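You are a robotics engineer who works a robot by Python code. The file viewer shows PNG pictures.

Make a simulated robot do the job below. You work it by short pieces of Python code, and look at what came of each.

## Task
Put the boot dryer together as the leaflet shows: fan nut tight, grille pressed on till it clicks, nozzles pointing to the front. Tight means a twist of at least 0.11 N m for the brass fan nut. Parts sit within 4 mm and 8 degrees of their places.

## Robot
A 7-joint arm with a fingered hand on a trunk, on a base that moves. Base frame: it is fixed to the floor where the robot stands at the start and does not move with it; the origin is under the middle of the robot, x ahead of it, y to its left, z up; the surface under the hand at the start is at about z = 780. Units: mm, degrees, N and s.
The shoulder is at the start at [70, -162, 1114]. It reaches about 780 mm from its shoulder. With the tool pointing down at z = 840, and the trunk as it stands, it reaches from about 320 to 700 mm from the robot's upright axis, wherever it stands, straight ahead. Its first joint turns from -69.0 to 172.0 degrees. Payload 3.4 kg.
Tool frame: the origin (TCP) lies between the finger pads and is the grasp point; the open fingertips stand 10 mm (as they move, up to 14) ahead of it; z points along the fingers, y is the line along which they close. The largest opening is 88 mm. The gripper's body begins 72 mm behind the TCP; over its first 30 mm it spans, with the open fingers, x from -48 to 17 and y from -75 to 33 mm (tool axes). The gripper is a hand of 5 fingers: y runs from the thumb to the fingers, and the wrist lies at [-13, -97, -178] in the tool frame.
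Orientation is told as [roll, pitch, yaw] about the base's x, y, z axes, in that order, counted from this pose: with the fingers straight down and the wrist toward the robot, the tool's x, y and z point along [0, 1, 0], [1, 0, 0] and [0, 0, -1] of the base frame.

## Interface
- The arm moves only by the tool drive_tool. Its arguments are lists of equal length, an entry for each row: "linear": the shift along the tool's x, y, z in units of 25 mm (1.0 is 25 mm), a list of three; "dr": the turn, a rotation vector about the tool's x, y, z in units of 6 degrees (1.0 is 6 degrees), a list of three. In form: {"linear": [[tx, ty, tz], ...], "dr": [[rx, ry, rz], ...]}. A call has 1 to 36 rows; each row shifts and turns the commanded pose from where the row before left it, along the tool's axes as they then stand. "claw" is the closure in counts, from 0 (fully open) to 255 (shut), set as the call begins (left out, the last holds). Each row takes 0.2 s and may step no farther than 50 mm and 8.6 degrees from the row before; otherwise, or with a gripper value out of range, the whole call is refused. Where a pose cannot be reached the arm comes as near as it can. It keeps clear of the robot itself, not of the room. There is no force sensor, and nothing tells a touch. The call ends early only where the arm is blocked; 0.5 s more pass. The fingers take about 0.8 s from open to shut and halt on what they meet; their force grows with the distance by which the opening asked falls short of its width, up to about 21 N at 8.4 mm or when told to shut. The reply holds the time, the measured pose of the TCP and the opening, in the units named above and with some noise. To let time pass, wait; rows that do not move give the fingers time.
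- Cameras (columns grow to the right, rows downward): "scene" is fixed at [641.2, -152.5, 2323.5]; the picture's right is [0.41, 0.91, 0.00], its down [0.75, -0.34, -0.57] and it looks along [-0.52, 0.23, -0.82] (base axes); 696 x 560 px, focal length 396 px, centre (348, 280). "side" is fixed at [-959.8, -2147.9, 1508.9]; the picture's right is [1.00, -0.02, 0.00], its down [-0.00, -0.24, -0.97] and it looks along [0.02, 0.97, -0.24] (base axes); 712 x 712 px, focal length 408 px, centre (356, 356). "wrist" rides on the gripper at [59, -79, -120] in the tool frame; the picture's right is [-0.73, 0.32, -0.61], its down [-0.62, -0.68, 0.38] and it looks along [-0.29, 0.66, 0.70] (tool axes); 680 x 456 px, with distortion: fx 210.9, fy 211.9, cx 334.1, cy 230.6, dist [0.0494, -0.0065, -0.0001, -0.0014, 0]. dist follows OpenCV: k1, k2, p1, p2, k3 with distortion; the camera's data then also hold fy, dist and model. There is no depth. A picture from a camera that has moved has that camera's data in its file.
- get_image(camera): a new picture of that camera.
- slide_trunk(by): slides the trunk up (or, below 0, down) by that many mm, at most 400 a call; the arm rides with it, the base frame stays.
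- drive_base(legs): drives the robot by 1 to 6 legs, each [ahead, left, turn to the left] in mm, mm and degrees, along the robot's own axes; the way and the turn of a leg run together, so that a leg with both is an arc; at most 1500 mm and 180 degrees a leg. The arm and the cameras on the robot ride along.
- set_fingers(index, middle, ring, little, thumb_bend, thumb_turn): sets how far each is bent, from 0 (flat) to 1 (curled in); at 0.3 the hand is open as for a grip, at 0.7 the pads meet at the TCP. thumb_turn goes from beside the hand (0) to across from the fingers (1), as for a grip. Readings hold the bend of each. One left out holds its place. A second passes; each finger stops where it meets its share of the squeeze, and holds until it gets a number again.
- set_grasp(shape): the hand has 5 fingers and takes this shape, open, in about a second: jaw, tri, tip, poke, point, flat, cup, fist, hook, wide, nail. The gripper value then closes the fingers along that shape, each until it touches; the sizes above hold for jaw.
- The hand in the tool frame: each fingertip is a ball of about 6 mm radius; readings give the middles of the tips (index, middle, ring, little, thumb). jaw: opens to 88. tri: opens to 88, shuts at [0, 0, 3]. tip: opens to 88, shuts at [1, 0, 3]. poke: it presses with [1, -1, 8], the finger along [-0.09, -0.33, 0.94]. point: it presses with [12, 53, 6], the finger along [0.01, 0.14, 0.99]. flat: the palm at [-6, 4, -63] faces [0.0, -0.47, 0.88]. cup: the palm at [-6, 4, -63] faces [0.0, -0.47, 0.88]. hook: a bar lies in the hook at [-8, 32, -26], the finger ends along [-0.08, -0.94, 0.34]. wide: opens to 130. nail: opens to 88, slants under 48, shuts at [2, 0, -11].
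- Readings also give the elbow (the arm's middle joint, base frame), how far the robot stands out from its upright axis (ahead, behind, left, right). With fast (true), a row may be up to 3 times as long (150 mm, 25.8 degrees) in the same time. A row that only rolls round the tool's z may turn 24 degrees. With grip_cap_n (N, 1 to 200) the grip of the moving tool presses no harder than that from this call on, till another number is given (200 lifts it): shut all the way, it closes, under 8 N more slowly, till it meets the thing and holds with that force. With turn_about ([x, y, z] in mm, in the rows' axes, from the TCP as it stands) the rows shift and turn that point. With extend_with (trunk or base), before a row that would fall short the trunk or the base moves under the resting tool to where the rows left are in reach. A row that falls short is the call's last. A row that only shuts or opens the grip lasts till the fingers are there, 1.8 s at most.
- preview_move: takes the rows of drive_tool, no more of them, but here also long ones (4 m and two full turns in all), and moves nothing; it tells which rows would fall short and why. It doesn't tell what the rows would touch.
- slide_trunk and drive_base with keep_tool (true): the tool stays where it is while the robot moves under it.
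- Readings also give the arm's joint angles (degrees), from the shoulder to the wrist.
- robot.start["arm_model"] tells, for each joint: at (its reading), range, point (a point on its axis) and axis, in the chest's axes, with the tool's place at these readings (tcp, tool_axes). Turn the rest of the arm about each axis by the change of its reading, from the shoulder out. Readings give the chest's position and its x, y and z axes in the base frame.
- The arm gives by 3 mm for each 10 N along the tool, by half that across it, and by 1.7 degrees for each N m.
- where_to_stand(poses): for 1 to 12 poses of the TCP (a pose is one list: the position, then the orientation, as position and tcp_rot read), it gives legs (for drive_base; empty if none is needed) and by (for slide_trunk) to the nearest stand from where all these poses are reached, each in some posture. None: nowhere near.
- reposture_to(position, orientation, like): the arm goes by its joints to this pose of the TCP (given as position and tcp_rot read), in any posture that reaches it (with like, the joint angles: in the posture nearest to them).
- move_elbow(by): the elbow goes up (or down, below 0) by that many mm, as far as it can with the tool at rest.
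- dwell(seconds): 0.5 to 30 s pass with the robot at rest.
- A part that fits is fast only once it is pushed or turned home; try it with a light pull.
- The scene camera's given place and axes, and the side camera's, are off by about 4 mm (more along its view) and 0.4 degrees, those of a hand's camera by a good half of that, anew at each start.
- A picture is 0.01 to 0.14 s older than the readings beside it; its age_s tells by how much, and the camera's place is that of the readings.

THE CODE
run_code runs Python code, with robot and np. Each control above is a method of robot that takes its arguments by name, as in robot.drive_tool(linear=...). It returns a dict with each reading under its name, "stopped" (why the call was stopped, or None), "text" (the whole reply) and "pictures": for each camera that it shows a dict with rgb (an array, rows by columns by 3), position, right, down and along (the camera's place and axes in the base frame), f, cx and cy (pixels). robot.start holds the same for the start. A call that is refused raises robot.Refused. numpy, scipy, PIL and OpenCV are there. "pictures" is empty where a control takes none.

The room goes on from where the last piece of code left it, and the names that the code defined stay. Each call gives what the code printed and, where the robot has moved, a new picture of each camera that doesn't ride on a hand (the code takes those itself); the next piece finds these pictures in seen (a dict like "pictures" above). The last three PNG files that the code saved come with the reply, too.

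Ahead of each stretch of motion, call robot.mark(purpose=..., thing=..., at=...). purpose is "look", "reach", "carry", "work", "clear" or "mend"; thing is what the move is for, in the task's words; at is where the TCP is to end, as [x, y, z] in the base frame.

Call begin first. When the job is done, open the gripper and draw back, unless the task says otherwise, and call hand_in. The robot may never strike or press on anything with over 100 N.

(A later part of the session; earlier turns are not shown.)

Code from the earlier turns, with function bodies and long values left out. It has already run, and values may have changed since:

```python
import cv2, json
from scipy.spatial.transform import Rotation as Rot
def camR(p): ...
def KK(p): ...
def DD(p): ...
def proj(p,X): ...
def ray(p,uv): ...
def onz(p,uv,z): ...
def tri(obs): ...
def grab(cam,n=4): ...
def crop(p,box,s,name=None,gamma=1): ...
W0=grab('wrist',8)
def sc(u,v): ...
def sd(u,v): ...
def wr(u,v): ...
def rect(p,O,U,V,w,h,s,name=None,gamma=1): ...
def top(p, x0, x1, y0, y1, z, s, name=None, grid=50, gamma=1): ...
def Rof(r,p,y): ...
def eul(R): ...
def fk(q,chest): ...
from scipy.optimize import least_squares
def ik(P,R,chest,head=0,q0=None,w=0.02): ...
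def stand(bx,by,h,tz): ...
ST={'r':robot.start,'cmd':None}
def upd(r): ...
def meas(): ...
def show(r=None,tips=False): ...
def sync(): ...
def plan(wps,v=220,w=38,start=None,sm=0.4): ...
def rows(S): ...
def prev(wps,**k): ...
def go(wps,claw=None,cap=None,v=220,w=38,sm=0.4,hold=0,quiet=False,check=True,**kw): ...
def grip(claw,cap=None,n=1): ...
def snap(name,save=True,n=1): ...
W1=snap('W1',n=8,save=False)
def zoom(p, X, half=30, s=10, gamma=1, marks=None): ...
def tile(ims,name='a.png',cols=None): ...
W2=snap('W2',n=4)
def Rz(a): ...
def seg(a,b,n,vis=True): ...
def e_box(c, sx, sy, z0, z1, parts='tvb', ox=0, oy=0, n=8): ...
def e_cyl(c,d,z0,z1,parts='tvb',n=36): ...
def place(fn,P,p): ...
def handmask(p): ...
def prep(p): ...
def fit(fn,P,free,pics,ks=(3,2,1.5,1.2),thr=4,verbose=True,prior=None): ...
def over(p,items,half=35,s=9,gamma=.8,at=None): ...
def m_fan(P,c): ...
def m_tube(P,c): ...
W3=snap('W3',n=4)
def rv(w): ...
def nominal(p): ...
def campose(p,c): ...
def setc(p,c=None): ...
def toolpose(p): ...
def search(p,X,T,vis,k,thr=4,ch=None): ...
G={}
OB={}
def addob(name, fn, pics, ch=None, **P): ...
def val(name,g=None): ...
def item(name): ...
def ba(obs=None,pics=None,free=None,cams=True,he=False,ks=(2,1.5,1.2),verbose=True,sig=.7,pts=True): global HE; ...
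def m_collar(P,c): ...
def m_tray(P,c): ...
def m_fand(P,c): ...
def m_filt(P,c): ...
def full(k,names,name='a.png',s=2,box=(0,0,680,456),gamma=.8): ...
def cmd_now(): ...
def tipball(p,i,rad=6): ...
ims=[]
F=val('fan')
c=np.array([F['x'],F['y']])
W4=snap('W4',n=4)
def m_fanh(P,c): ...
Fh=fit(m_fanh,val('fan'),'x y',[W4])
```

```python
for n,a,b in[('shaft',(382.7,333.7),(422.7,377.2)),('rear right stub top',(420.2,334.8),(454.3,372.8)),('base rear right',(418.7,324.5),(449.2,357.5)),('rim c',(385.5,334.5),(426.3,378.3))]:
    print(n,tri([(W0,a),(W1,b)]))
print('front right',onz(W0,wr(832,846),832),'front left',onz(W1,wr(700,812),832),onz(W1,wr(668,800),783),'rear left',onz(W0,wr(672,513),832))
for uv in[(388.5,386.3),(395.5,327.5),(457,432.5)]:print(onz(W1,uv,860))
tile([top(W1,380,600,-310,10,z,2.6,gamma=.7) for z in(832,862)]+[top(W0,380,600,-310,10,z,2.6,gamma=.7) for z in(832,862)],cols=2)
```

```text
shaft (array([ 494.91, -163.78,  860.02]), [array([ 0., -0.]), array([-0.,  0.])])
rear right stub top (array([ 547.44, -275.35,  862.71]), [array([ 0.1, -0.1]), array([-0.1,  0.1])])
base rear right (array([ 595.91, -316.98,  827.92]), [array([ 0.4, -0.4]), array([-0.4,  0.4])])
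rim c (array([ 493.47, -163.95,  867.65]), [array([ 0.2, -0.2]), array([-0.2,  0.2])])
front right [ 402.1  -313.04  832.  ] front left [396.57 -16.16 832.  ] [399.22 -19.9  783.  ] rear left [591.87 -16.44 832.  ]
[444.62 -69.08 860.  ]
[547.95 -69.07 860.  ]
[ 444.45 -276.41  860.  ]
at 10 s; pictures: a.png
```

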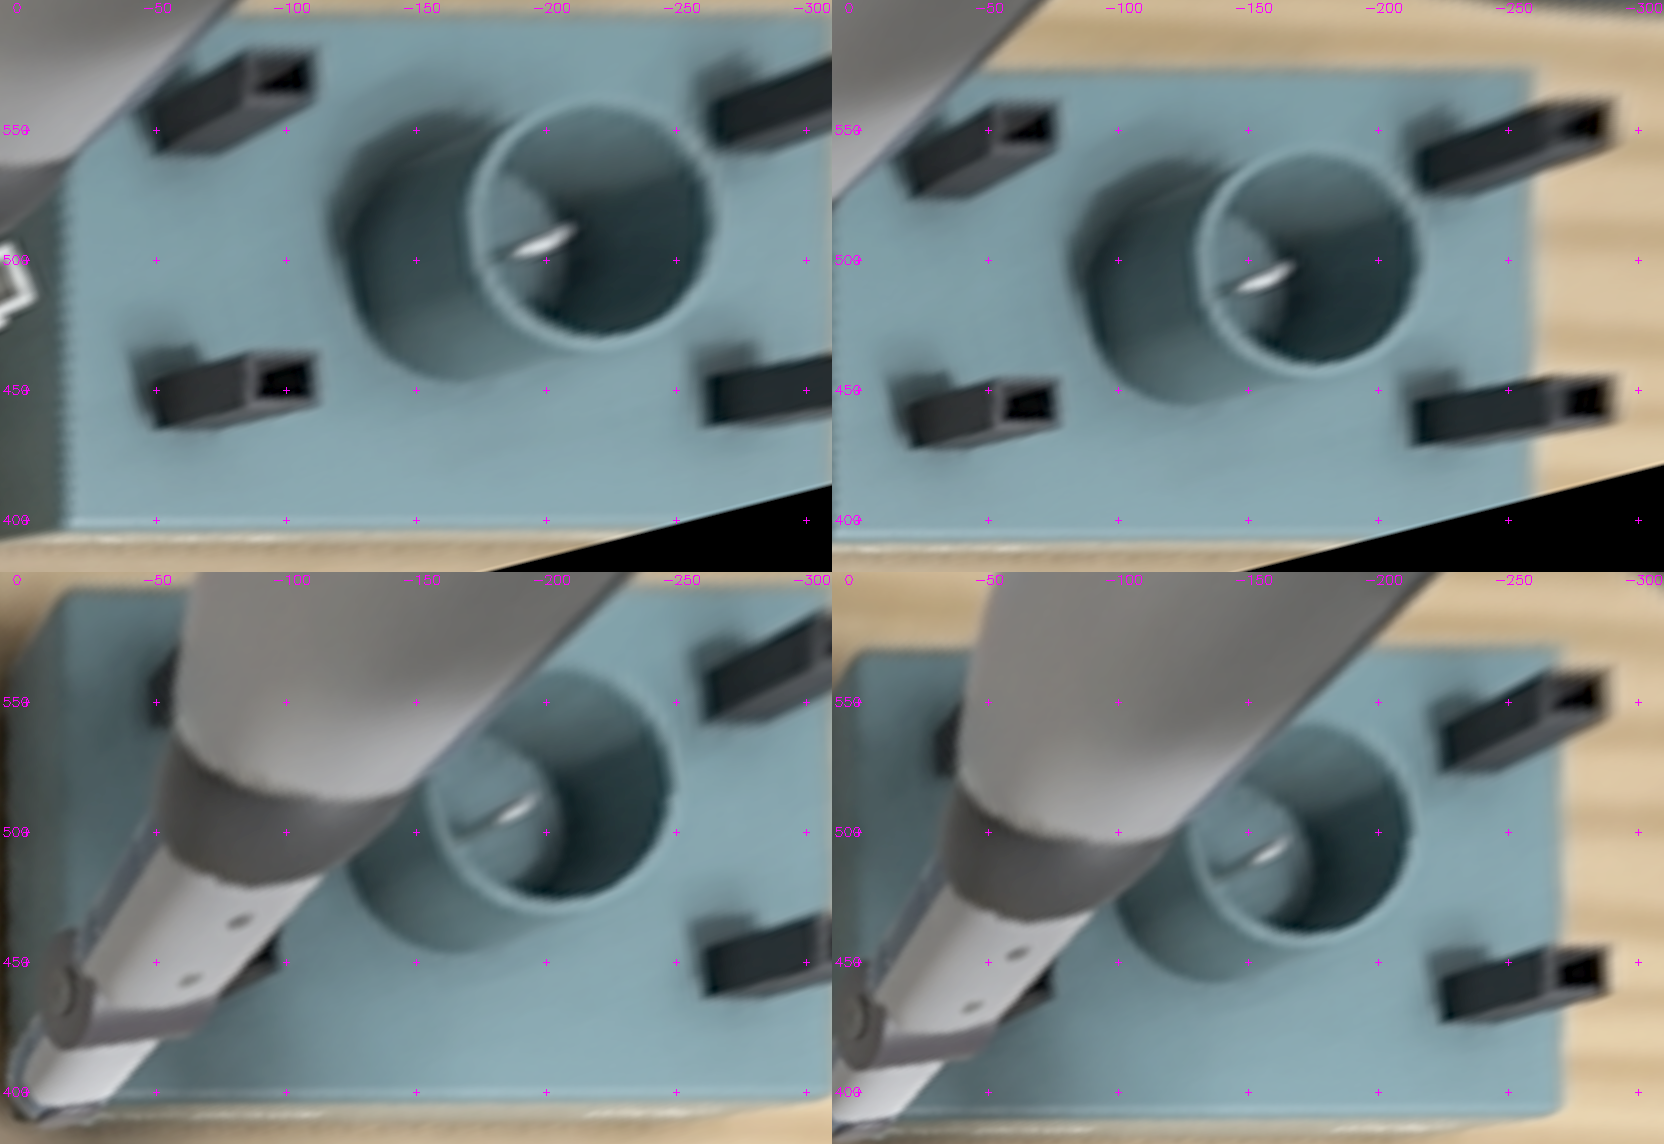

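```python
robot.mark(purpose='carry',thing='fan',at=[496,-166,850])
go([(577.5,187,830,0,0,-58,50),(565,180,900,0,0,-56,150),(535,90,935,0,0,-40),(505,-85,940,0,0,-25)])
print(ST['r']['fingertips'])
W5=snap('W5',n=4);setc(W5)
def m_stub(i,j):
    def f(P,c): return e_box(c,P['sx'],P['sy'],0,P['h'],'Tbs',ox=i*P['px']/2,oy=j*P['py']/2,n=6)
    return f
def m_base(P,c): return e_box(c,P['sx'],P['sy'],-45,0,'T',n=20)
def m_rim(P,c): return e_cyl(c,P['D'],0,P['h'],'F',48)+e_cyl(c,P['d'],0,P['h'],'t',48)
G.update({'d.x':496,'d.y':-166.5,'d.z':830.5,'d.yaw':0,'s.sx':20,'s.sy':26,'s.h':32,'s.py':208})
DP=dict(x='d.x',y='d.y',z='d.z',yaw='d.yaw');SD=dict(sx='s.sx',sy='s.sy',h='s.h',px='t.pitch',py='s.py')
addob('sFL',m_stub(-1,1),['W1','W5'],'lum',**DP,**SD)
addob('sRL',m_stub(1,1),['W1','W5'],'lum',**DP,**SD)
addob('sFR',m_stub(-1,-1),['W0','W1'],'lum',**DP,**SD)
addob('sRR',m_stub(1,-1),['W0','W1'],'lum',**DP,**SD)
addob('base',m_base,['W0','W1','W5'],'blue',**DP,sx=198,sy=300)
addob('rim',m_rim,['W0','W1','W5'],None,**DP,D=86,d=80,h=36)
DRY=['sFL','sRL','sFR','sRR','base','rim']
full('W5',DRY,'a.png',4,(150,130,490,456));
```

```text
t 13.6 pos [504.6, -87.6, 940.3] rot [0.2, 0.1, -24.9] open 10.0 stop None q [126.8, 49.3, -135.8, 124.8, 60.9, -68.7, 105.1] chest [25.1, 124.2, 1114.8]
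  cmd [505. -85. 940.   0.   0. -25.] meas-cmd [-0.4 -2.6  0.3  0.2  0.1  0.1]
[[7.2, 10.5, 3.5], [-8.5, 8.2, 2.9], [-20.6, -4.1, -55.0], [-31.0, -4.8, -59.4], [0.2, -12.3, 2.2]]
at 14 s; pictures: scene, side, w.png, a.png
```

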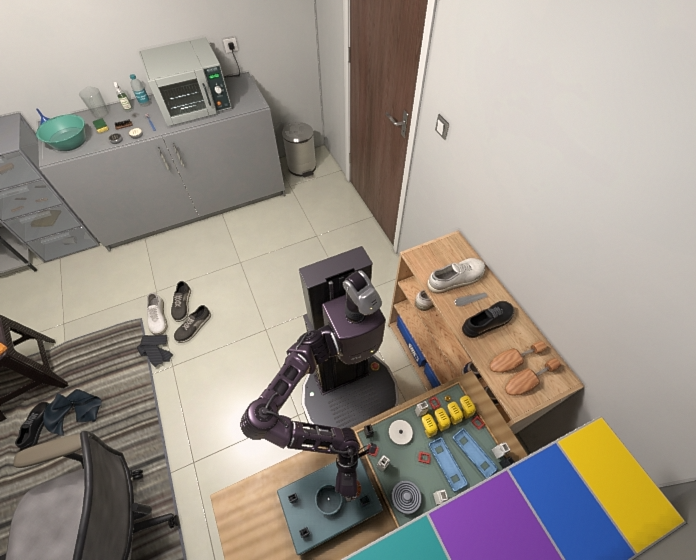

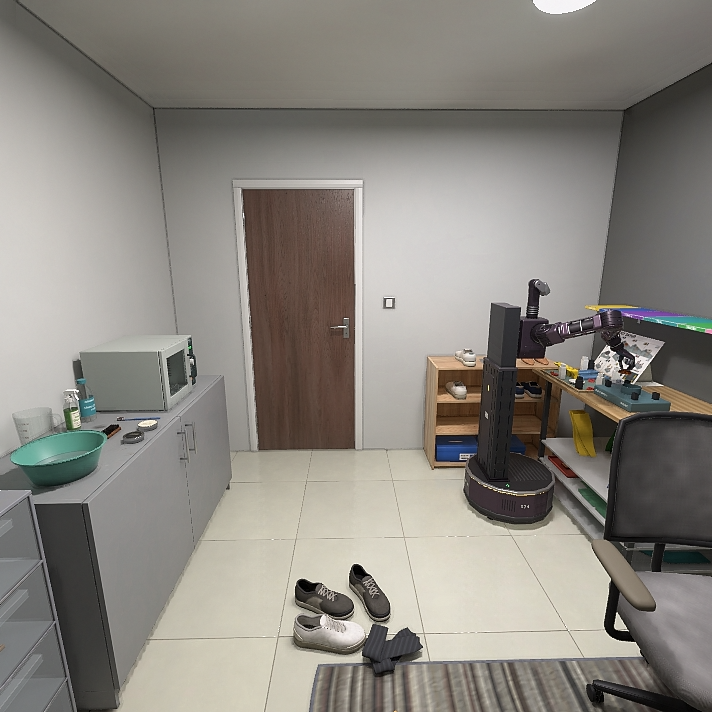

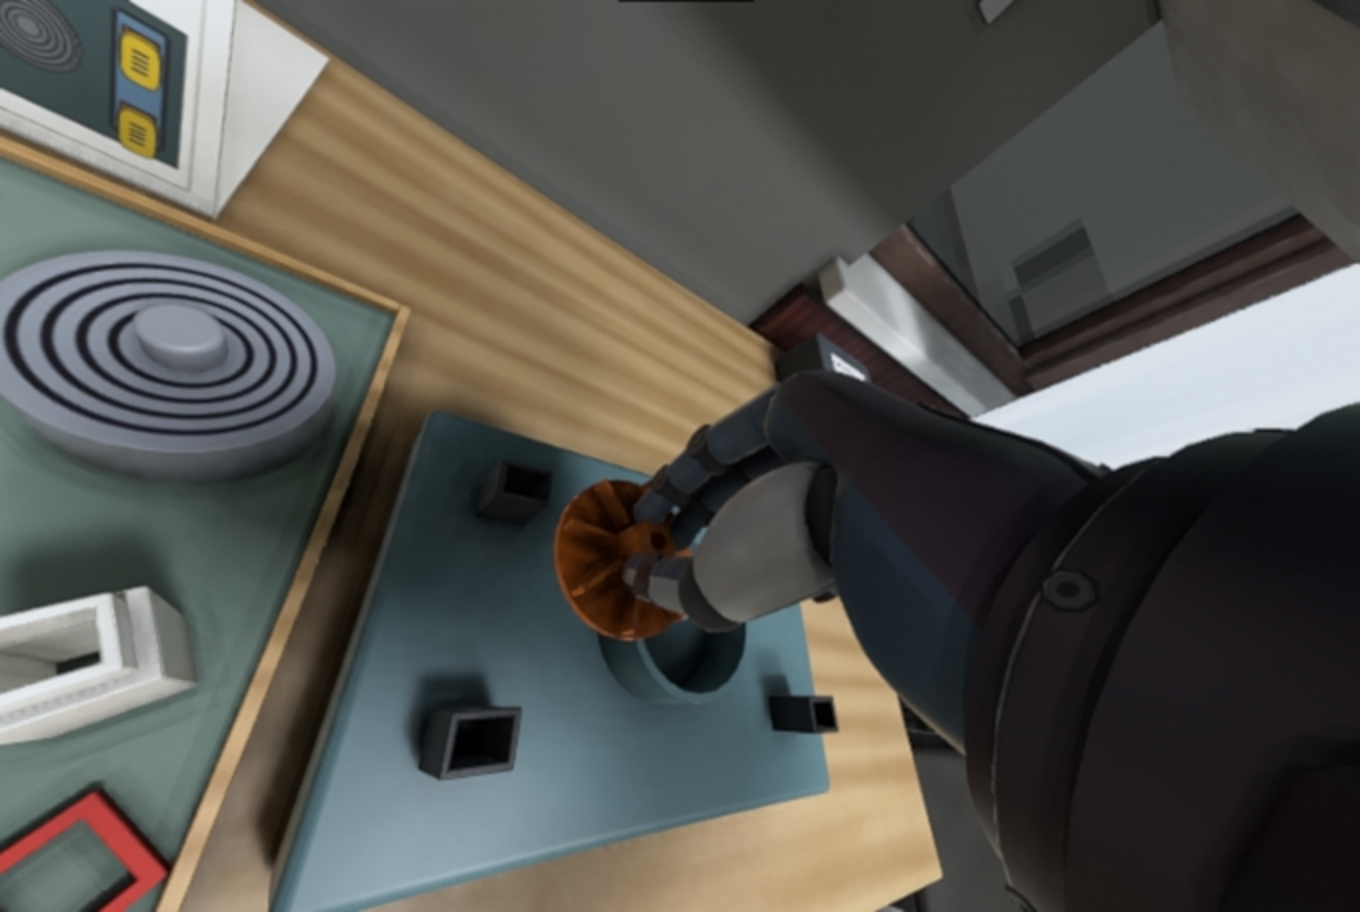

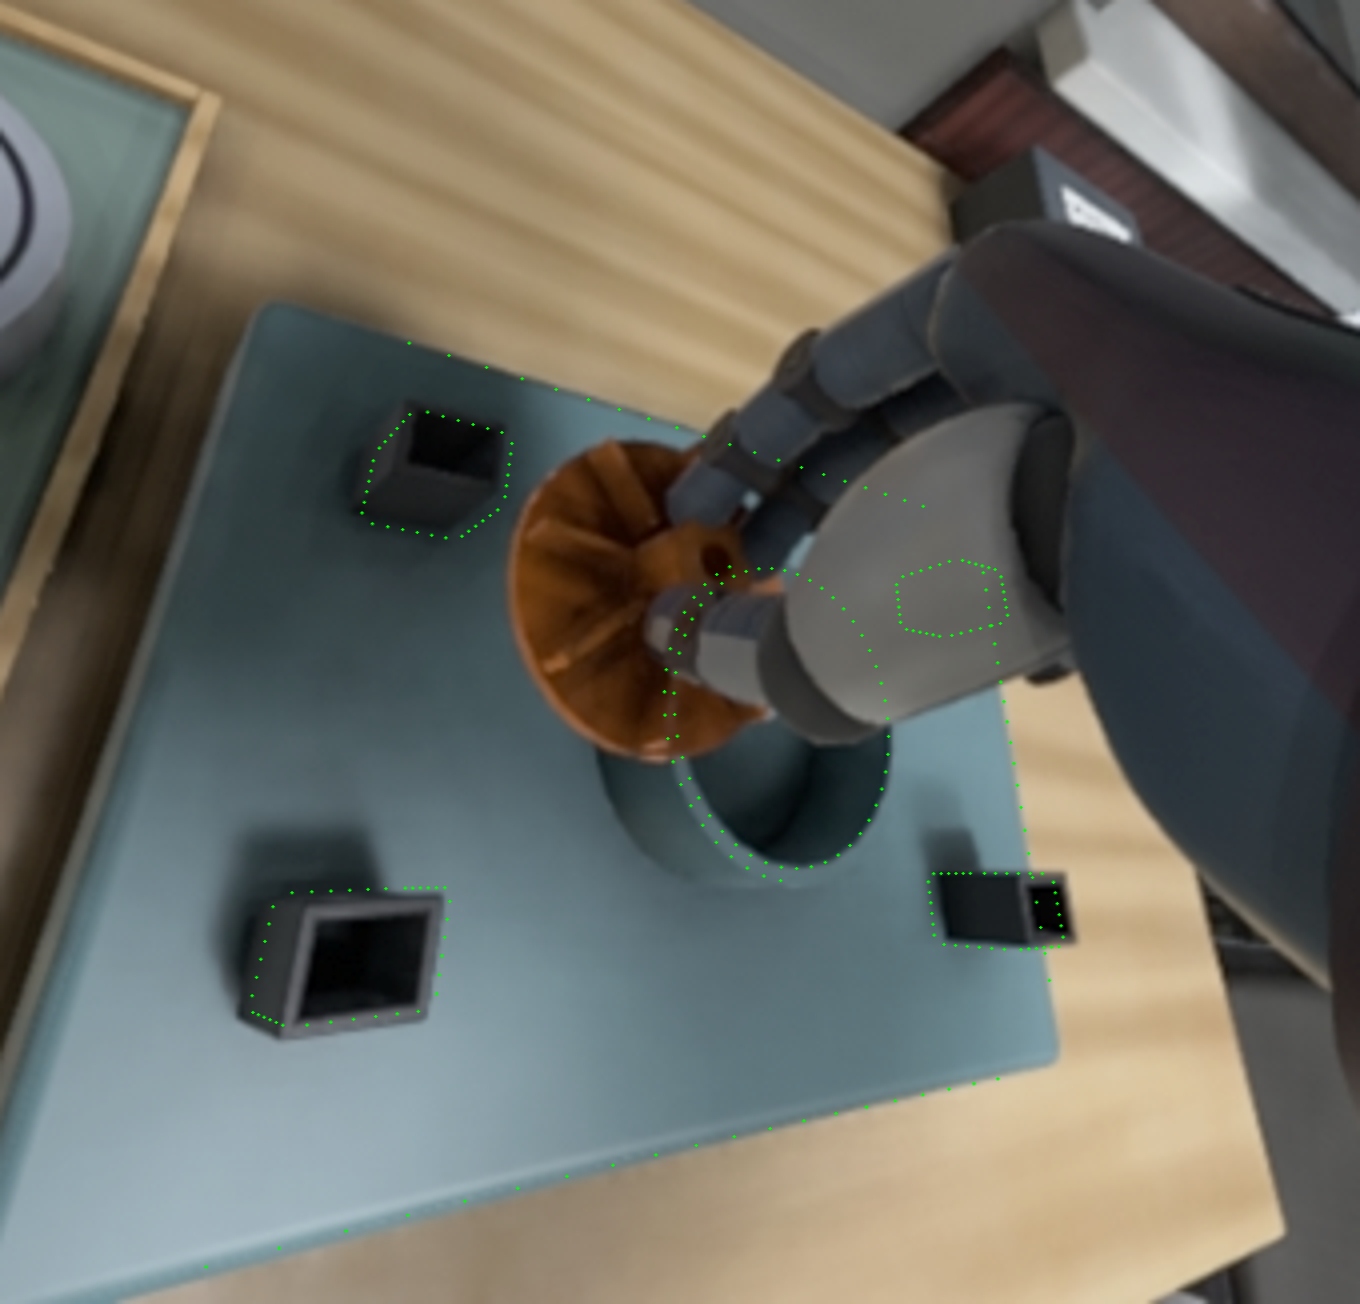

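```python
def addmask(p,pts,grow=4):
    prep(p);h=cv2.convexHull(np.array(pts).round().astype(np.int32));m=np.zeros_like(p['m']);cv2.fillPoly(m,[h],1)
    p.setdefault('m0',p['m'].copy());p['m']=p['m']|cv2.dilate(m,np.ones((2*grow+1,)*2,np.uint8))
def own(p):
    prep(p);q=dict(p);q['m']=p.get('m0',p['m']);return q
def poseof(P): return np.array([P['x'],P['y'],P['z']]),Rot.from_euler('xyz',[P.get('rx',0),P.get('ry',0),0],degrees=True).as_matrix()@Rz(P.get('yaw',0))
def setpose(P,t,R):
    P=dict(P);P['x'],P['y'],P['z']=map(float,t)
    yaw,rx,ry=Rot.from_matrix(R).as_euler('zxy',degrees=True);P.update(rx=float(rx),ry=float(ry),yaw=float(yaw));return P
def carried(P,pa,pb):
    ta,Ra=toolpose(pa);tb,Rb=toolpose(pb);t,R=poseof(P)
    return setpose(P,tb+Rb@Ra.T@(t-ta),Rb@Ra.T@R)
def intool(P,p):
    ta,Ra=toolpose(p);t,R=poseof(P);return Ra.T@(t-ta),Ra.T@R
addmask(W5,proj(W5,place(m_fanh,carried(Fh,W4,W5),W5)[0]))
OB['sFR']['pics'].append('W5');OB['cA']['pics'].append('W5')
G['d.z']+=2;G['d.y']+=2
ba(obs=DRY,cams=False,ks=(5,4,3),verbose=False)
ba(he=True,ks=(3,2,1.5,1.2))
full('W5',DRY+['cA'],'a.png',3,(0,130,490,456));
def m_fan2(P,c): return e_cyl(c,P['D'],0,P['h0'],'Tb',72)+e_cyl(c,P['dh'],0,P['h'],'t',16)
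def fit(fn,P,free,pics,ks=(3,2,1.5,1.2),thr=4,verbose=True,prior=None,ch=None):
    P=dict(P);free=free.split();P0=dict(P)
    for f in free:P.setdefault(f,0);P0.setdefault(f,0)
    for k in ks:
        C=[search(p,*place(fn,P,p),k,thr,ch) for p in pics]
        def res(x):
            Q=dict(P);Q.update(zip(free,x))
            o=[(((proj(p,place(fn,Q,p)[0])-c[0])*c[1]).sum(1)*c[3])[c[2]] for p,c in zip(pics,C)]
            o.append(np.array([(Q[f]-P0[f])*(prior or {}).get(f,0.01) for f in free]))
            return np.concatenate(o)
        s=least_squares(res,[P[f] for f in free],loss='soft_l1',f_scale=.3,x_scale=1.,max_nfev=15)
        P.update(zip(free,map(float,s.x)))
    if verbose:
        sg=1.48*np.median(abs(s.fun));cov=np.linalg.pinv(s.jac.T@s.jac)*sg**2*3
        print(' '.join('%s=%.2f(%.2f)'%(f,P[f],cov[i,i]**.5) for i,f in enumerate(free)),'| n',len(s.fun),'res %.2f'%sg)
    return P
Fh=fit(m_fan2,val('fan'),'x y',[W4],ch='orange');print(intool(Fh,W4)[0])
F5a=carried(Fh,W4,W5);print(F5a)
F5=fit(m_fan2,F5a,'x y rx ry',[own(W5)],ch='orange');print(intool(F5,W5))
tile([over(W4,[(m_fan2,Fh)],50,6,.6),over(W5,[(m_fan2,F5a)],50,6,.6),over(W5,[(m_fan2,F5)],50,6,.6)],'b.png')
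```

```text
base.sx=195.62(0.61) base.sy=289.70(1.42) c.h=7.76(0.26) c.ix=21.59(0.18) c.iy=27.04(0.21) c.sx=31.32(0.15) c.sy=37.73(0.19) cA.x=411.05(0.64) cA.y=38.80(0.71) cA.yaw=-43.77(0.62) cB.x=510.68(0.61) cB.y=199.11(0.69) cB.yaw=-36.86(0.37) cC.x=356.55(0.88) cC.y=334.16(0.90) cC.yaw=92.36(0.69) cD.x=487.83(1.00) cD.y=443.59(1.03) cD.yaw=102.10(0.76) d.x=495.86(0.79) d.y=-164.22(0.88) d.yaw=0.37(0.14) d.z=834.96(1.10) fan.D=61.27(0.25) fan.d=17.88(0.26) fan.dh=6.46(0.31) fan.h=18.32(0.27) fan.x=577.83(0.60) fan.y=187.33(0.70) filt.D=86.53(0.48) filt.H=21.23(1.72) filt.d=13.21(0.49) filt.h=12.58(1.28) filt.x=399.00(0.68) filt.y=162.35(0.72) rim.D=88.38(0.54) rim.d=78.23(0.35) rim.h=35.43(0.36) s.h=31.76(0.42) s.py=210.63(0.73) s.sx=18.83(0.18) s.sy=25.70(0.34) t.ix=21.17(0.14) t.iy=27.37(0.13) t.pitch=104.10(0.27) t1.x=561.13(0.67) t1.y=262.39(0.77) t1.yaw=0.39(0.16) t2.x=570.53(0.86) t2.y=370.62(0.92) t2.yaw=11.94(0.17) zm=788.05(0.97)
HE [ 1.07 -1.38 -0.48 -0.21 -0.19  0.15] [0.55 0.74 0.97 0.09 0.08 0.13]
W0 c-HE [-0.27 -0.48 -0.42  0.02  0.    0.  ] sd [0.7  0.8  1.07]
W1 c-HE [ 0.24 -0.2   0.52 -0.01 -0.01 -0.01] sd [0.77 0.85 1.11]
W2 c-HE [ 0.18  0.27 -0.21 -0.01  0.01  0.01] sd [0.69 0.75 1.04]
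W3 c-HE [ 0.16  0.1  -0.43 -0.01 -0.   -0.01] sd [0.61 0.82 1.03]
W4 c-HE [-0.21  0.12 -0.13  0.   -0.01 -0.02] sd [0.61 0.81 1.03]
W5 c-HE [ 0.25  0.19  0.68 -0.01  0.    0.03] sd [0.62 0.79 1.05]
res cB/W0:52:0.16 cB/W1:52:0.44 cB/W2:52:0.32 cB/W3:50:0.34 cB/W4:50:0.38 cA/W0:52:0.30 cA/W1:52:0.32 cA/W5:17:0.21 cC/W1:52:0.09 cD/W0:41:0.30 cD/W1:50:0.42 t1/W0:48:0.23 t1/W1:48:0.22 t1/W2:48:0.18 t1/W3:37:0.19 t1/W4:33:0.30 t2/W0:48:0.19 t2/W1:48:0.25 t2/W2:48:0.17 fan/W0:66:0.20 fan/W1:65:0.23 fan/W2:65:0.29 fan/W3:61:0.42 filt/W0:50:0.15 filt/W1:45:0.15 sFL/W1:31:0.26 sFL/W5:34:0.52 sRL/W1:32:0.30 sRL/W5:30:0.44 sFR/W0:36:0.30 sFR/W1:36:0.27 sFR/W5:36:0.35 sRR/W0:36:0.21 sRR/W1:36:0.20 base/W0:19:0.15 base/W1:32:0.32 base/W5:38:0.11 rim/W0:48:0.22 rim/W1:70:0.24 rim/W5:25:0.22
x=576.73(0.21) y=188.35(0.18) | n 50 res 0.45
[ 0.55 -0.61 19.91]
{'x': 504.48268541567427, 'y': -86.23518018738652, 'z': 920.2706562341906, 'D': np.float64(61.27261358627091), 'h0': 2.5, 'd': np.float64(17.883581503449225), 'h': np.float64(18.315301437051463), 'dh': np.float64(6.464794977647209), 'rx': 0.23331303527326155, 'ry': -0.12064902739946551, 'yaw': 32.79056309628984}
x=503.73(0.10) y=-85.41(0.20) rx=1.07(0.93) ry=1.56(0.51) | n 51 res 0.22
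(array([ 0.98, -1.64, 19.91]), array([[ 0.85,  0.53, -0.  ],
       [ 0.53, -0.85,  0.03],
       [ 0.01, -0.03, -1.  ]]))
at 14 s; pictures: a.png, b.png
```

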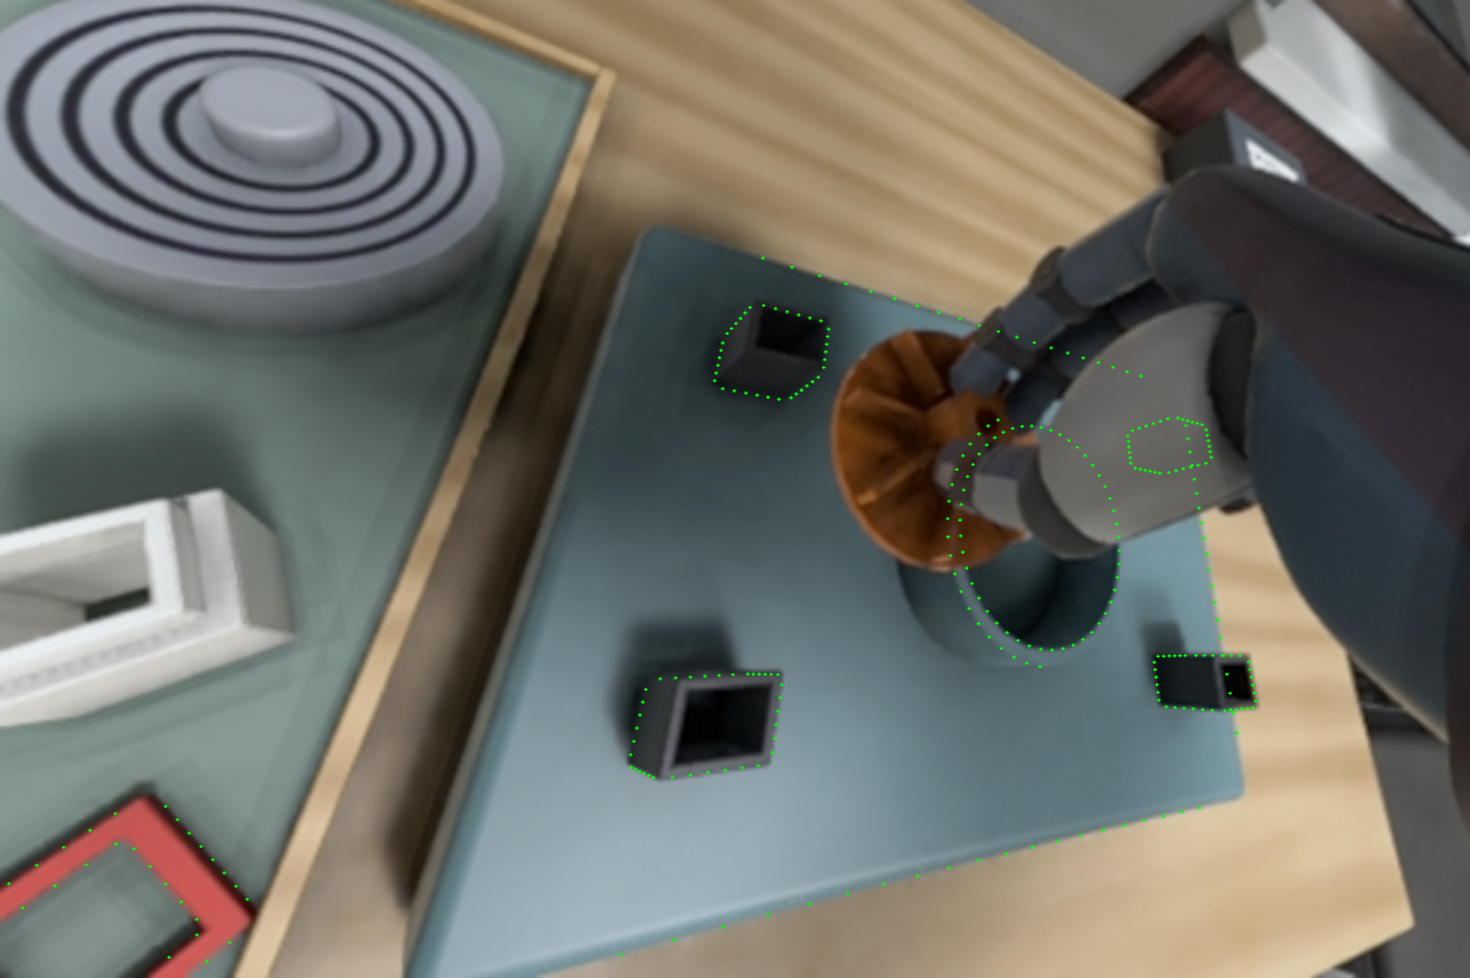

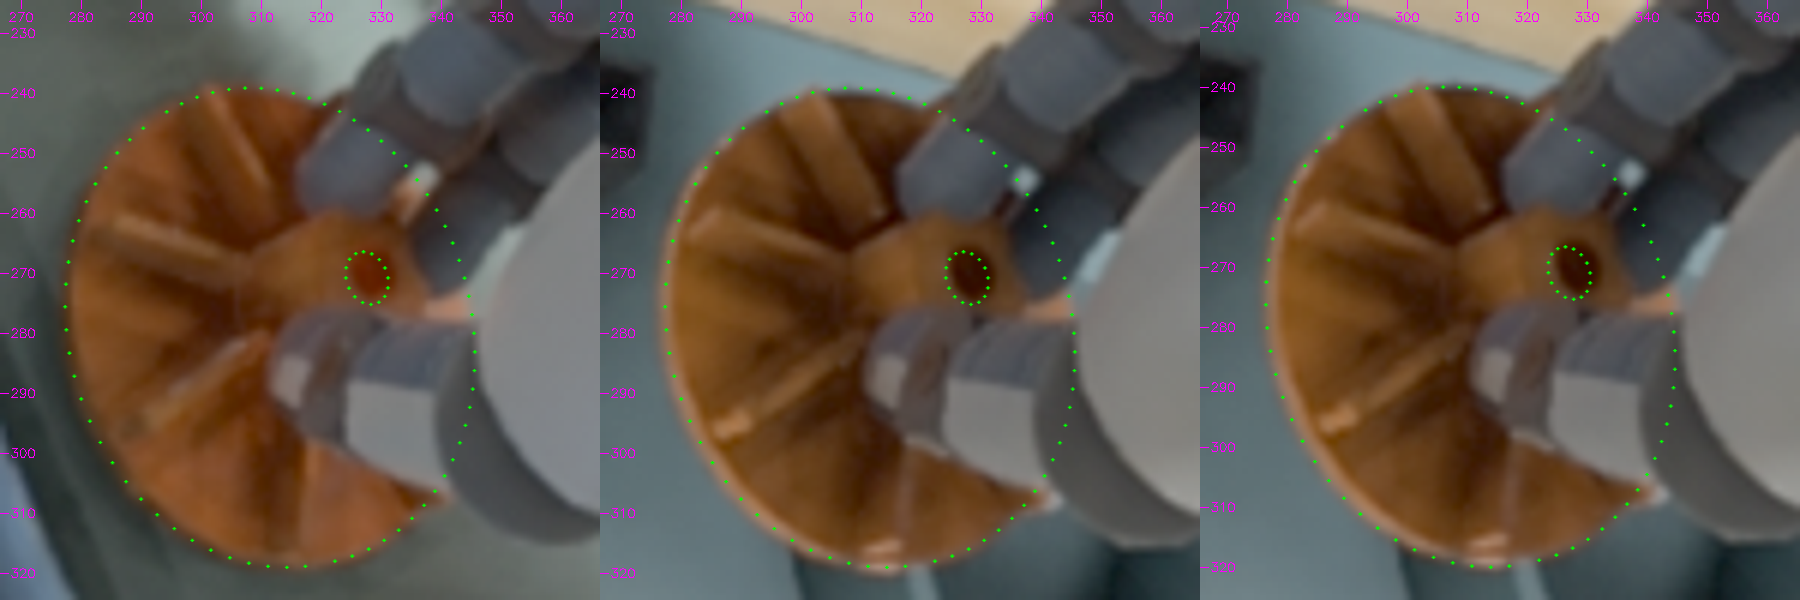

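```python
print('shaft',tri([(W0,(382.7,333.7)),(W1,(422.7,377.2))]))
def drift(p):
    t,R=toolpose(p);return np.r_[t,eul(R)]-p['cmd']
print(drift(W5))
def cmdfor(target,off,yaw,dr=np.zeros(3),roll=0,pitch=0):
    return np.r_[np.array(target)-Rof(roll,pitch,yaw)@np.array(off)-dr[:3],roll,pitch,yaw]
offF=np.array([.8,-1.2,19.9])
c=cmdfor([G['d.x'],G['d.y'],880],offF,25,drift(W5));print(c)
go([(c[0],c[1]+8,925,0,0,20),(*c,90)])
W6=snap('W6',n=4);setc(W6)
F6=carried(F5,W5,W6);addmask(W6,proj(W6,place(m_fanh,F6,W6)[0]))
full('W6',DRY+[(m_fan2,F6)],'a.png',3,(40,100,500,456));
```

```text
shaft (array([ 494.51, -163.65,  860.8 ]), [array([ 0.1, -0.1]), array([-0. ,  0.1])])
[-0.2  -2.05  0.18  0.16  0.06  0.03]
[ 497.49 -162.38  899.72    0.      0.     25.  ]
t 16.3 pos [496.1, -161.7, 900.9] rot [-0.1, -0.2, 24.8] open 0.0 stop None q [111.4, 77.1, -122.4, 112.2, 81.8, -41.1, 13.3] chest [25.0, 123.6, 1113.4]
  cmd [ 497.49 -162.38  899.72    0.      0.     25.  ] meas-cmd [-1.39  0.68  1.18 -0.1  -0.2  -0.2 ]
at 16 s; pictures: scene, side, w.png, a.png
```

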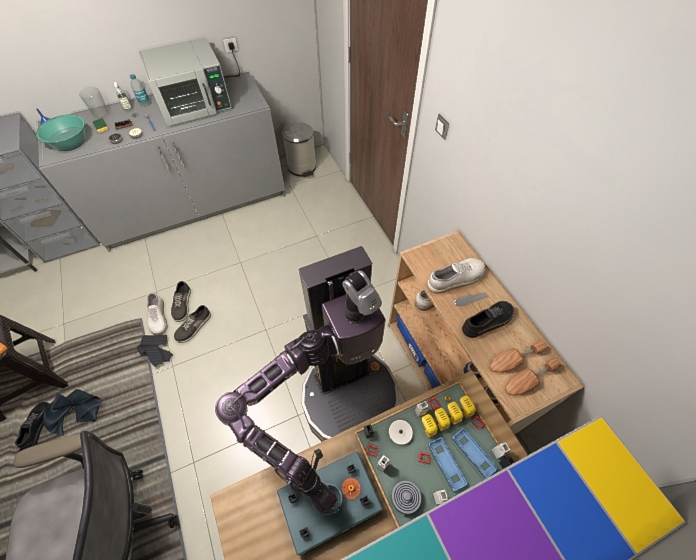

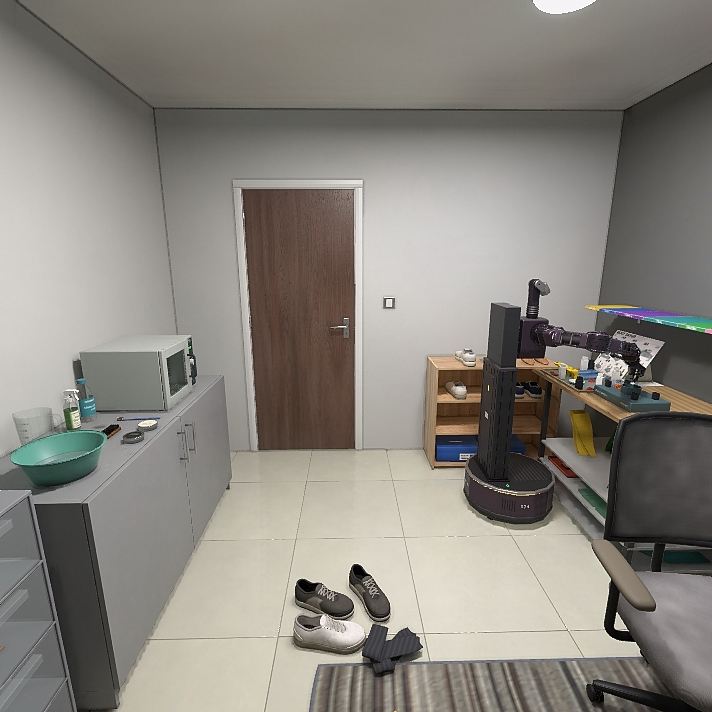

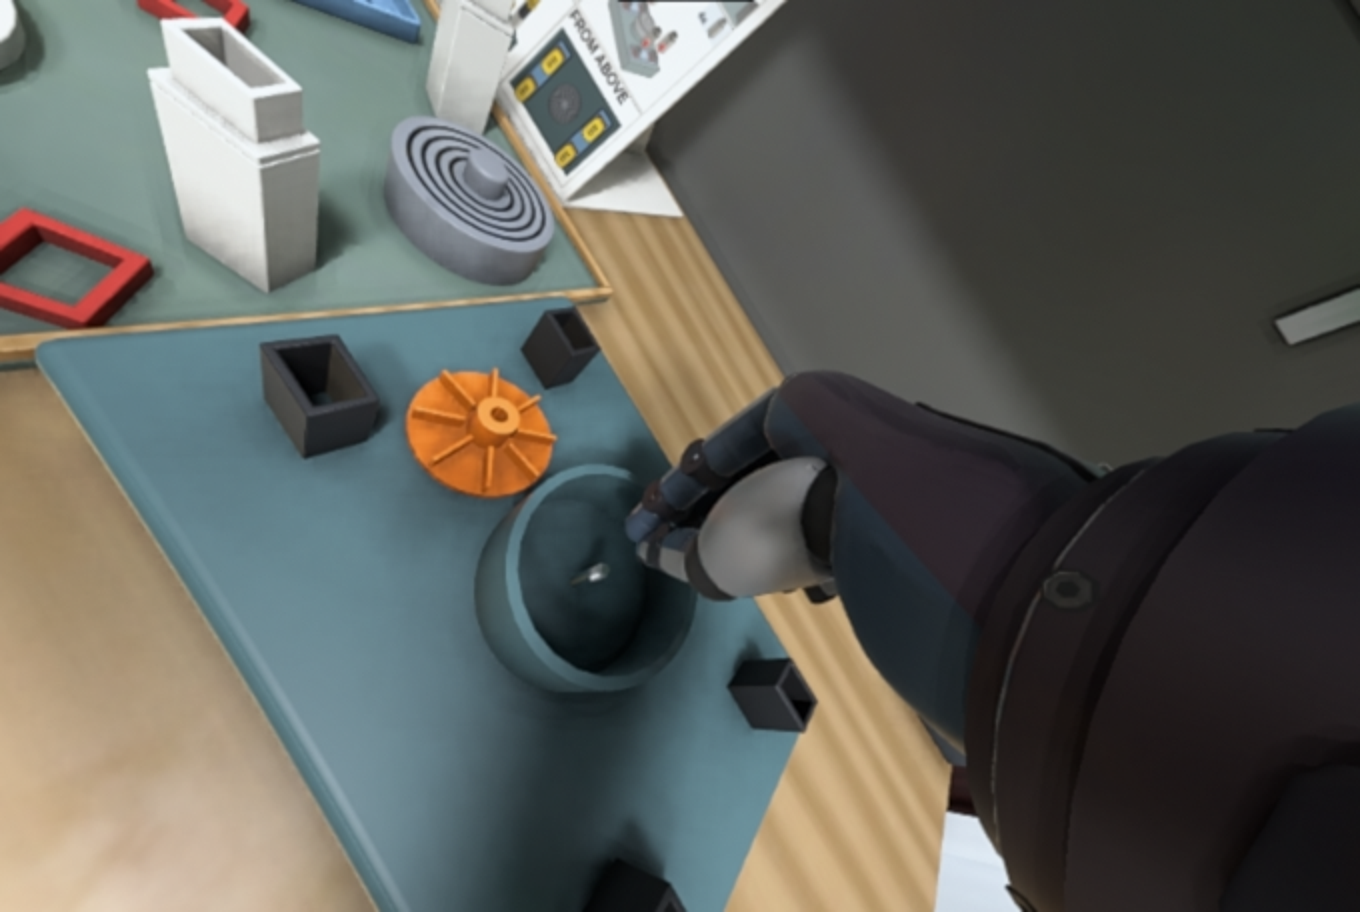

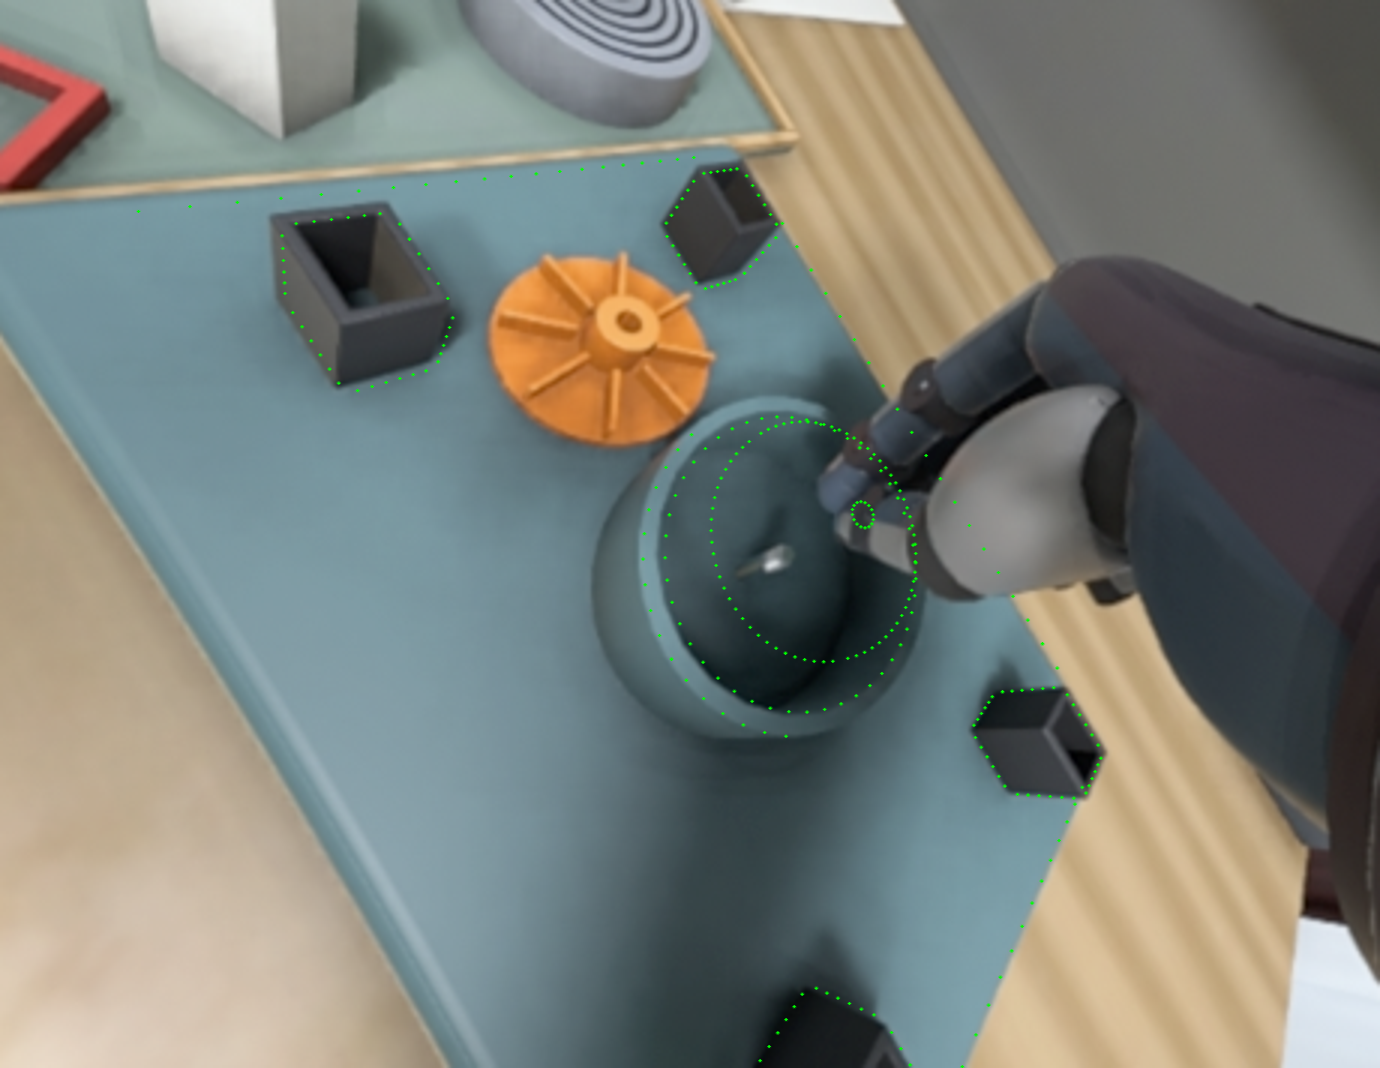

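```python
W6['m']=W6['m0']
for o in DRY+['cA']: OB[o]['pics'].append('W6')
ba(obs=DRY,pics=['W6'],free=[],ks=(6,4,3),verbose=False)
X=onz(W6,wr(499,414),G['d.z']+18.3);print(X)
addob('fanB',m_fan,['W6'],None,x=X[0],y=X[1],z='d.z',D='fan.D',h0=(2.5,),d='fan.d',h='fan.h',dh='fan.dh')
def m_shaft(P,c): return e_cyl(c,P['d'],P['h']-12,P['h'],'v')
ba(he=True,ks=(3,2,1.5,1.2))
ba(he=True,ks=(1.5,1.2))
full('W6',DRY+['cA','fanB'],'a.png',4,(0,90,420,400));
tile([zoom(W6,wr(595,572),20,16,.6),zoom(W6,wr(485,430),45,8,1.0)],'b.png')
```

```text
[495.99 -83.29 853.26]
base.sx=194.75(0.50) base.sy=290.87(0.77) c.h=7.75(0.24) c.ix=21.38(0.17) c.iy=27.00(0.20) c.sx=31.24(0.14) c.sy=37.61(0.18) cA.x=411.26(0.61) cA.y=38.17(0.61) cA.yaw=-43.78(0.46) cB.x=510.97(0.57) cB.y=198.43(0.61) cB.yaw=-36.91(0.36) cC.x=357.18(0.82) cC.y=333.30(0.86) cC.yaw=92.31(0.69) cD.x=488.14(0.89) cD.y=442.19(0.93) cD.yaw=102.07(0.75) d.x=495.55(0.66) d.y=-163.34(0.61) d.yaw=0.28(0.11) d.z=836.12(0.91) fan.D=61.42(0.21) fan.d=17.79(0.20) fan.dh=6.63(0.25) fan.h=18.22(0.22) fan.x=578.03(0.55) fan.y=186.58(0.58) fanB.x=495.85(0.61) fanB.y=-83.22(0.57) filt.D=86.36(0.48) filt.H=21.32(1.71) filt.d=13.20(0.49) filt.h=12.84(1.27) filt.x=399.39(0.66) filt.y=161.77(0.68) rim.D=87.91(0.32) rim.d=78.75(0.25) rim.h=35.35(0.27) s.h=32.74(0.27) s.py=209.21(0.51) s.sx=19.02(0.13) s.sy=25.12(0.19) t.ix=21.12(0.14) t.iy=27.27(0.12) t.pitch=103.69(0.23) t1.x=561.32(0.61) t1.y=261.53(0.66) t1.yaw=0.36(0.14) t2.x=570.69(0.76) t2.y=369.41(0.81) t2.yaw=11.88(0.15) zm=787.92(0.87)
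HE [ 0.73 -0.76  0.19 -0.23 -0.32  0.2 ] [0.51 0.66 0.91 0.07 0.05 0.11]
W0 c-HE [ 0.02 -0.68 -0.64  0.03  0.01 -0.01] sd [0.68 0.77 1.03]
W1 c-HE [ 0.39 -0.32  0.54  0.   -0.02 -0.01] sd [0.74 0.78 1.06]
W2 c-HE [ 0.08  0.23 -0.3  -0.01  0.01  0.  ] sd [0.64 0.69 0.98]
W3 c-HE [ 0.19  0.34 -0.53 -0.01 -0.   -0.01] sd [0.56 0.7  0.95]
W4 c-HE [-0.29  0.35 -0.18  0.   -0.01 -0.03] sd [0.56 0.7  0.94]
W5 c-HE [ 0.29 -0.44  0.33 -0.04 -0.01  0.06] sd [0.49 0.7  0.99]
W6 c-HE [-0.46  0.57  0.78  0.02  0.   -0.  ] sd [0.63 0.7  0.95]
res cB/W0:52:0.17 cB/W1:52:0.46 cB/W2:52:0.30 cB/W3:50:0.32 cB/W4:50:0.34 cA/W0:52:0.32 cA/W1:52:0.34 cA/W5:17:0.17 cA/W6:35:0.15 cC/W1:52:0.09 cD/W0:41:0.23 cD/W1:50:0.45 t1/W0:48:0.22 t1/W1:48:0.22 t1/W2:48:0.23 t1/W3:37:0.19 t1/W4:33:0.28 t2/W0:48:0.20 t2/W1:48:0.27 t2/W2:48:0.17 fan/W0:66:0.18 fan/W1:65:0.21 fan/W2:66:0.36 fan/W3:60:0.40 filt/W0:50:0.16 filt/W1:45:0.16 sFL/W1:31:0.25 sFL/W5:35:0.74 sFL/W6:35:0.33 sRL/W1:32:0.39 sRL/W5:31:0.40 sRL/W6:36:0.12 sFR/W0:36:0.39 sFR/W1:36:0.35 sFR/W5:36:0.25 sFR/W6:10:0.15 sRR/W0:36:0.35 sRR/W1:35:0.25 sRR/W6:36:0.18 base/W0:19:0.10 base/W1:32:0.21 base/W5:39:0.22 base/W6:39:0.16 rim/W0:47:0.22 rim/W1:70:0.28 rim/W5:25:0.27 rim/W6:50:0.22 fanB/W6:66:0.21
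base.sx=194.70(0.50) base.sy=290.80(0.77) c.h=7.75(0.24) c.ix=21.37(0.17) c.iy=27.00(0.20) c.sx=31.23(0.14) c.sy=37.60(0.18) cA.x=411.32(0.61) cA.y=38.12(0.61) cA.yaw=-43.78(0.46) cB.x=511.01(0.57) cB.y=198.35(0.61) cB.yaw=-36.91(0.36) cC.x=357.25(0.82) cC.y=333.19(0.86) cC.yaw=92.31(0.69) cD.x=488.17(0.89) cD.y=442.05(0.93) cD.yaw=102.07(0.75) d.x=495.59(0.66) d.y=-163.35(0.61) d.yaw=0.28(0.11) d.z=836.11(0.91) fan.D=61.40(0.21) fan.d=17.79(0.19) fan.dh=6.63(0.25) fan.h=18.21(0.22) fan.x=578.05(0.55) fan.y=186.50(0.58) fanB.x=495.89(0.61) fanB.y=-83.25(0.57) filt.D=86.34(0.48) filt.H=21.33(1.71) filt.d=13.20(0.49) filt.h=12.85(1.27) filt.x=399.45(0.66) filt.y=161.70(0.68) rim.D=87.89(0.32) rim.d=78.73(0.25) rim.h=35.35(0.27) s.h=32.73(0.27) s.py=209.16(0.51) s.sx=19.02(0.13) s.sy=25.11(0.19) t.ix=21.11(0.14) t.iy=27.26(0.12) t.pitch=103.67(0.23) t1.x=561.35(0.61) t1.y=261.43(0.66) t1.yaw=0.36(0.14) t2.x=570.71(0.76) t2.y=369.28(0.81) t2.yaw=11.88(0.15) zm=787.91(0.87)
HE [ 0.68 -0.68  0.25 -0.23 -0.32  0.2 ] [0.51 0.66 0.91 0.07 0.05 0.11]
W0 c-HE [ 0.01 -0.67 -0.63  0.03  0.01 -0.01] sd [0.67 0.77 1.03]
W1 c-HE [ 0.35 -0.31  0.56  0.   -0.02 -0.01] sd [0.74 0.78 1.06]
W2 c-HE [ 0.05  0.22 -0.3  -0.01  0.01  0.  ] sd [0.64 0.69 0.98]
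W3 c-HE [ 0.2   0.36 -0.54 -0.01  0.   -0.01] sd [0.56 0.7  0.95]
W4 c-HE [-0.28  0.37 -0.19  0.   -0.01 -0.03] sd [0.56 0.7  0.94]
W5 c-HE [ 0.32 -0.45  0.33 -0.04 -0.    0.06] sd [0.49 0.7  0.99]
W6 c-HE [-0.45  0.55  0.77  0.02  0.   -0.  ] sd [0.63 0.7  0.95]
res cB/W0:52:0.17 cB/W1:52:0.46 cB/W2:52:0.30 cB/W3:50:0.32 cB/W4:50:0.34 cA/W0:52:0.32 cA/W1:52:0.34 cA/W5:17:0.17 cA/W6:35:0.15 cC/W1:52:0.09 cD/W0:41:0.23 cD/W1:50:0.44 t1/W0:48:0.22 t1/W1:48:0.22 t1/W2:48:0.23 t1/W3:37:0.19 t1/W4:33:0.27 t2/W0:48:0.20 t2/W1:48:0.27 t2/W2:48:0.16 fan/W0:66:0.18 fan/W1:65:0.21 fan/W2:66:0.36 fan/W3:60:0.40 filt/W0:50:0.16 filt/W1:45:0.16 sFL/W1:31:0.25 sFL/W5:35:0.73 sFL/W6:35:0.33 sRL/W1:32:0.39 sRL/W5:31:0.40 sRL/W6:36:0.12 sFR/W0:36:0.39 sFR/W1:36:0.35 sFR/W5:36:0.25 sFR/W6:10:0.16 sRR/W0:36:0.35 sRR/W1:35:0.25 sRR/W6:36:0.18 base/W0:19:0.10 base/W1:32:0.21 base/W5:39:0.22 base/W6:39:0.15 rim/W0:47:0.22 rim/W1:70:0.28 rim/W5:25:0.27 rim/W6:50:0.22 fanB/W6:66:0.21
at 16 s; pictures: a.png, b.png
```

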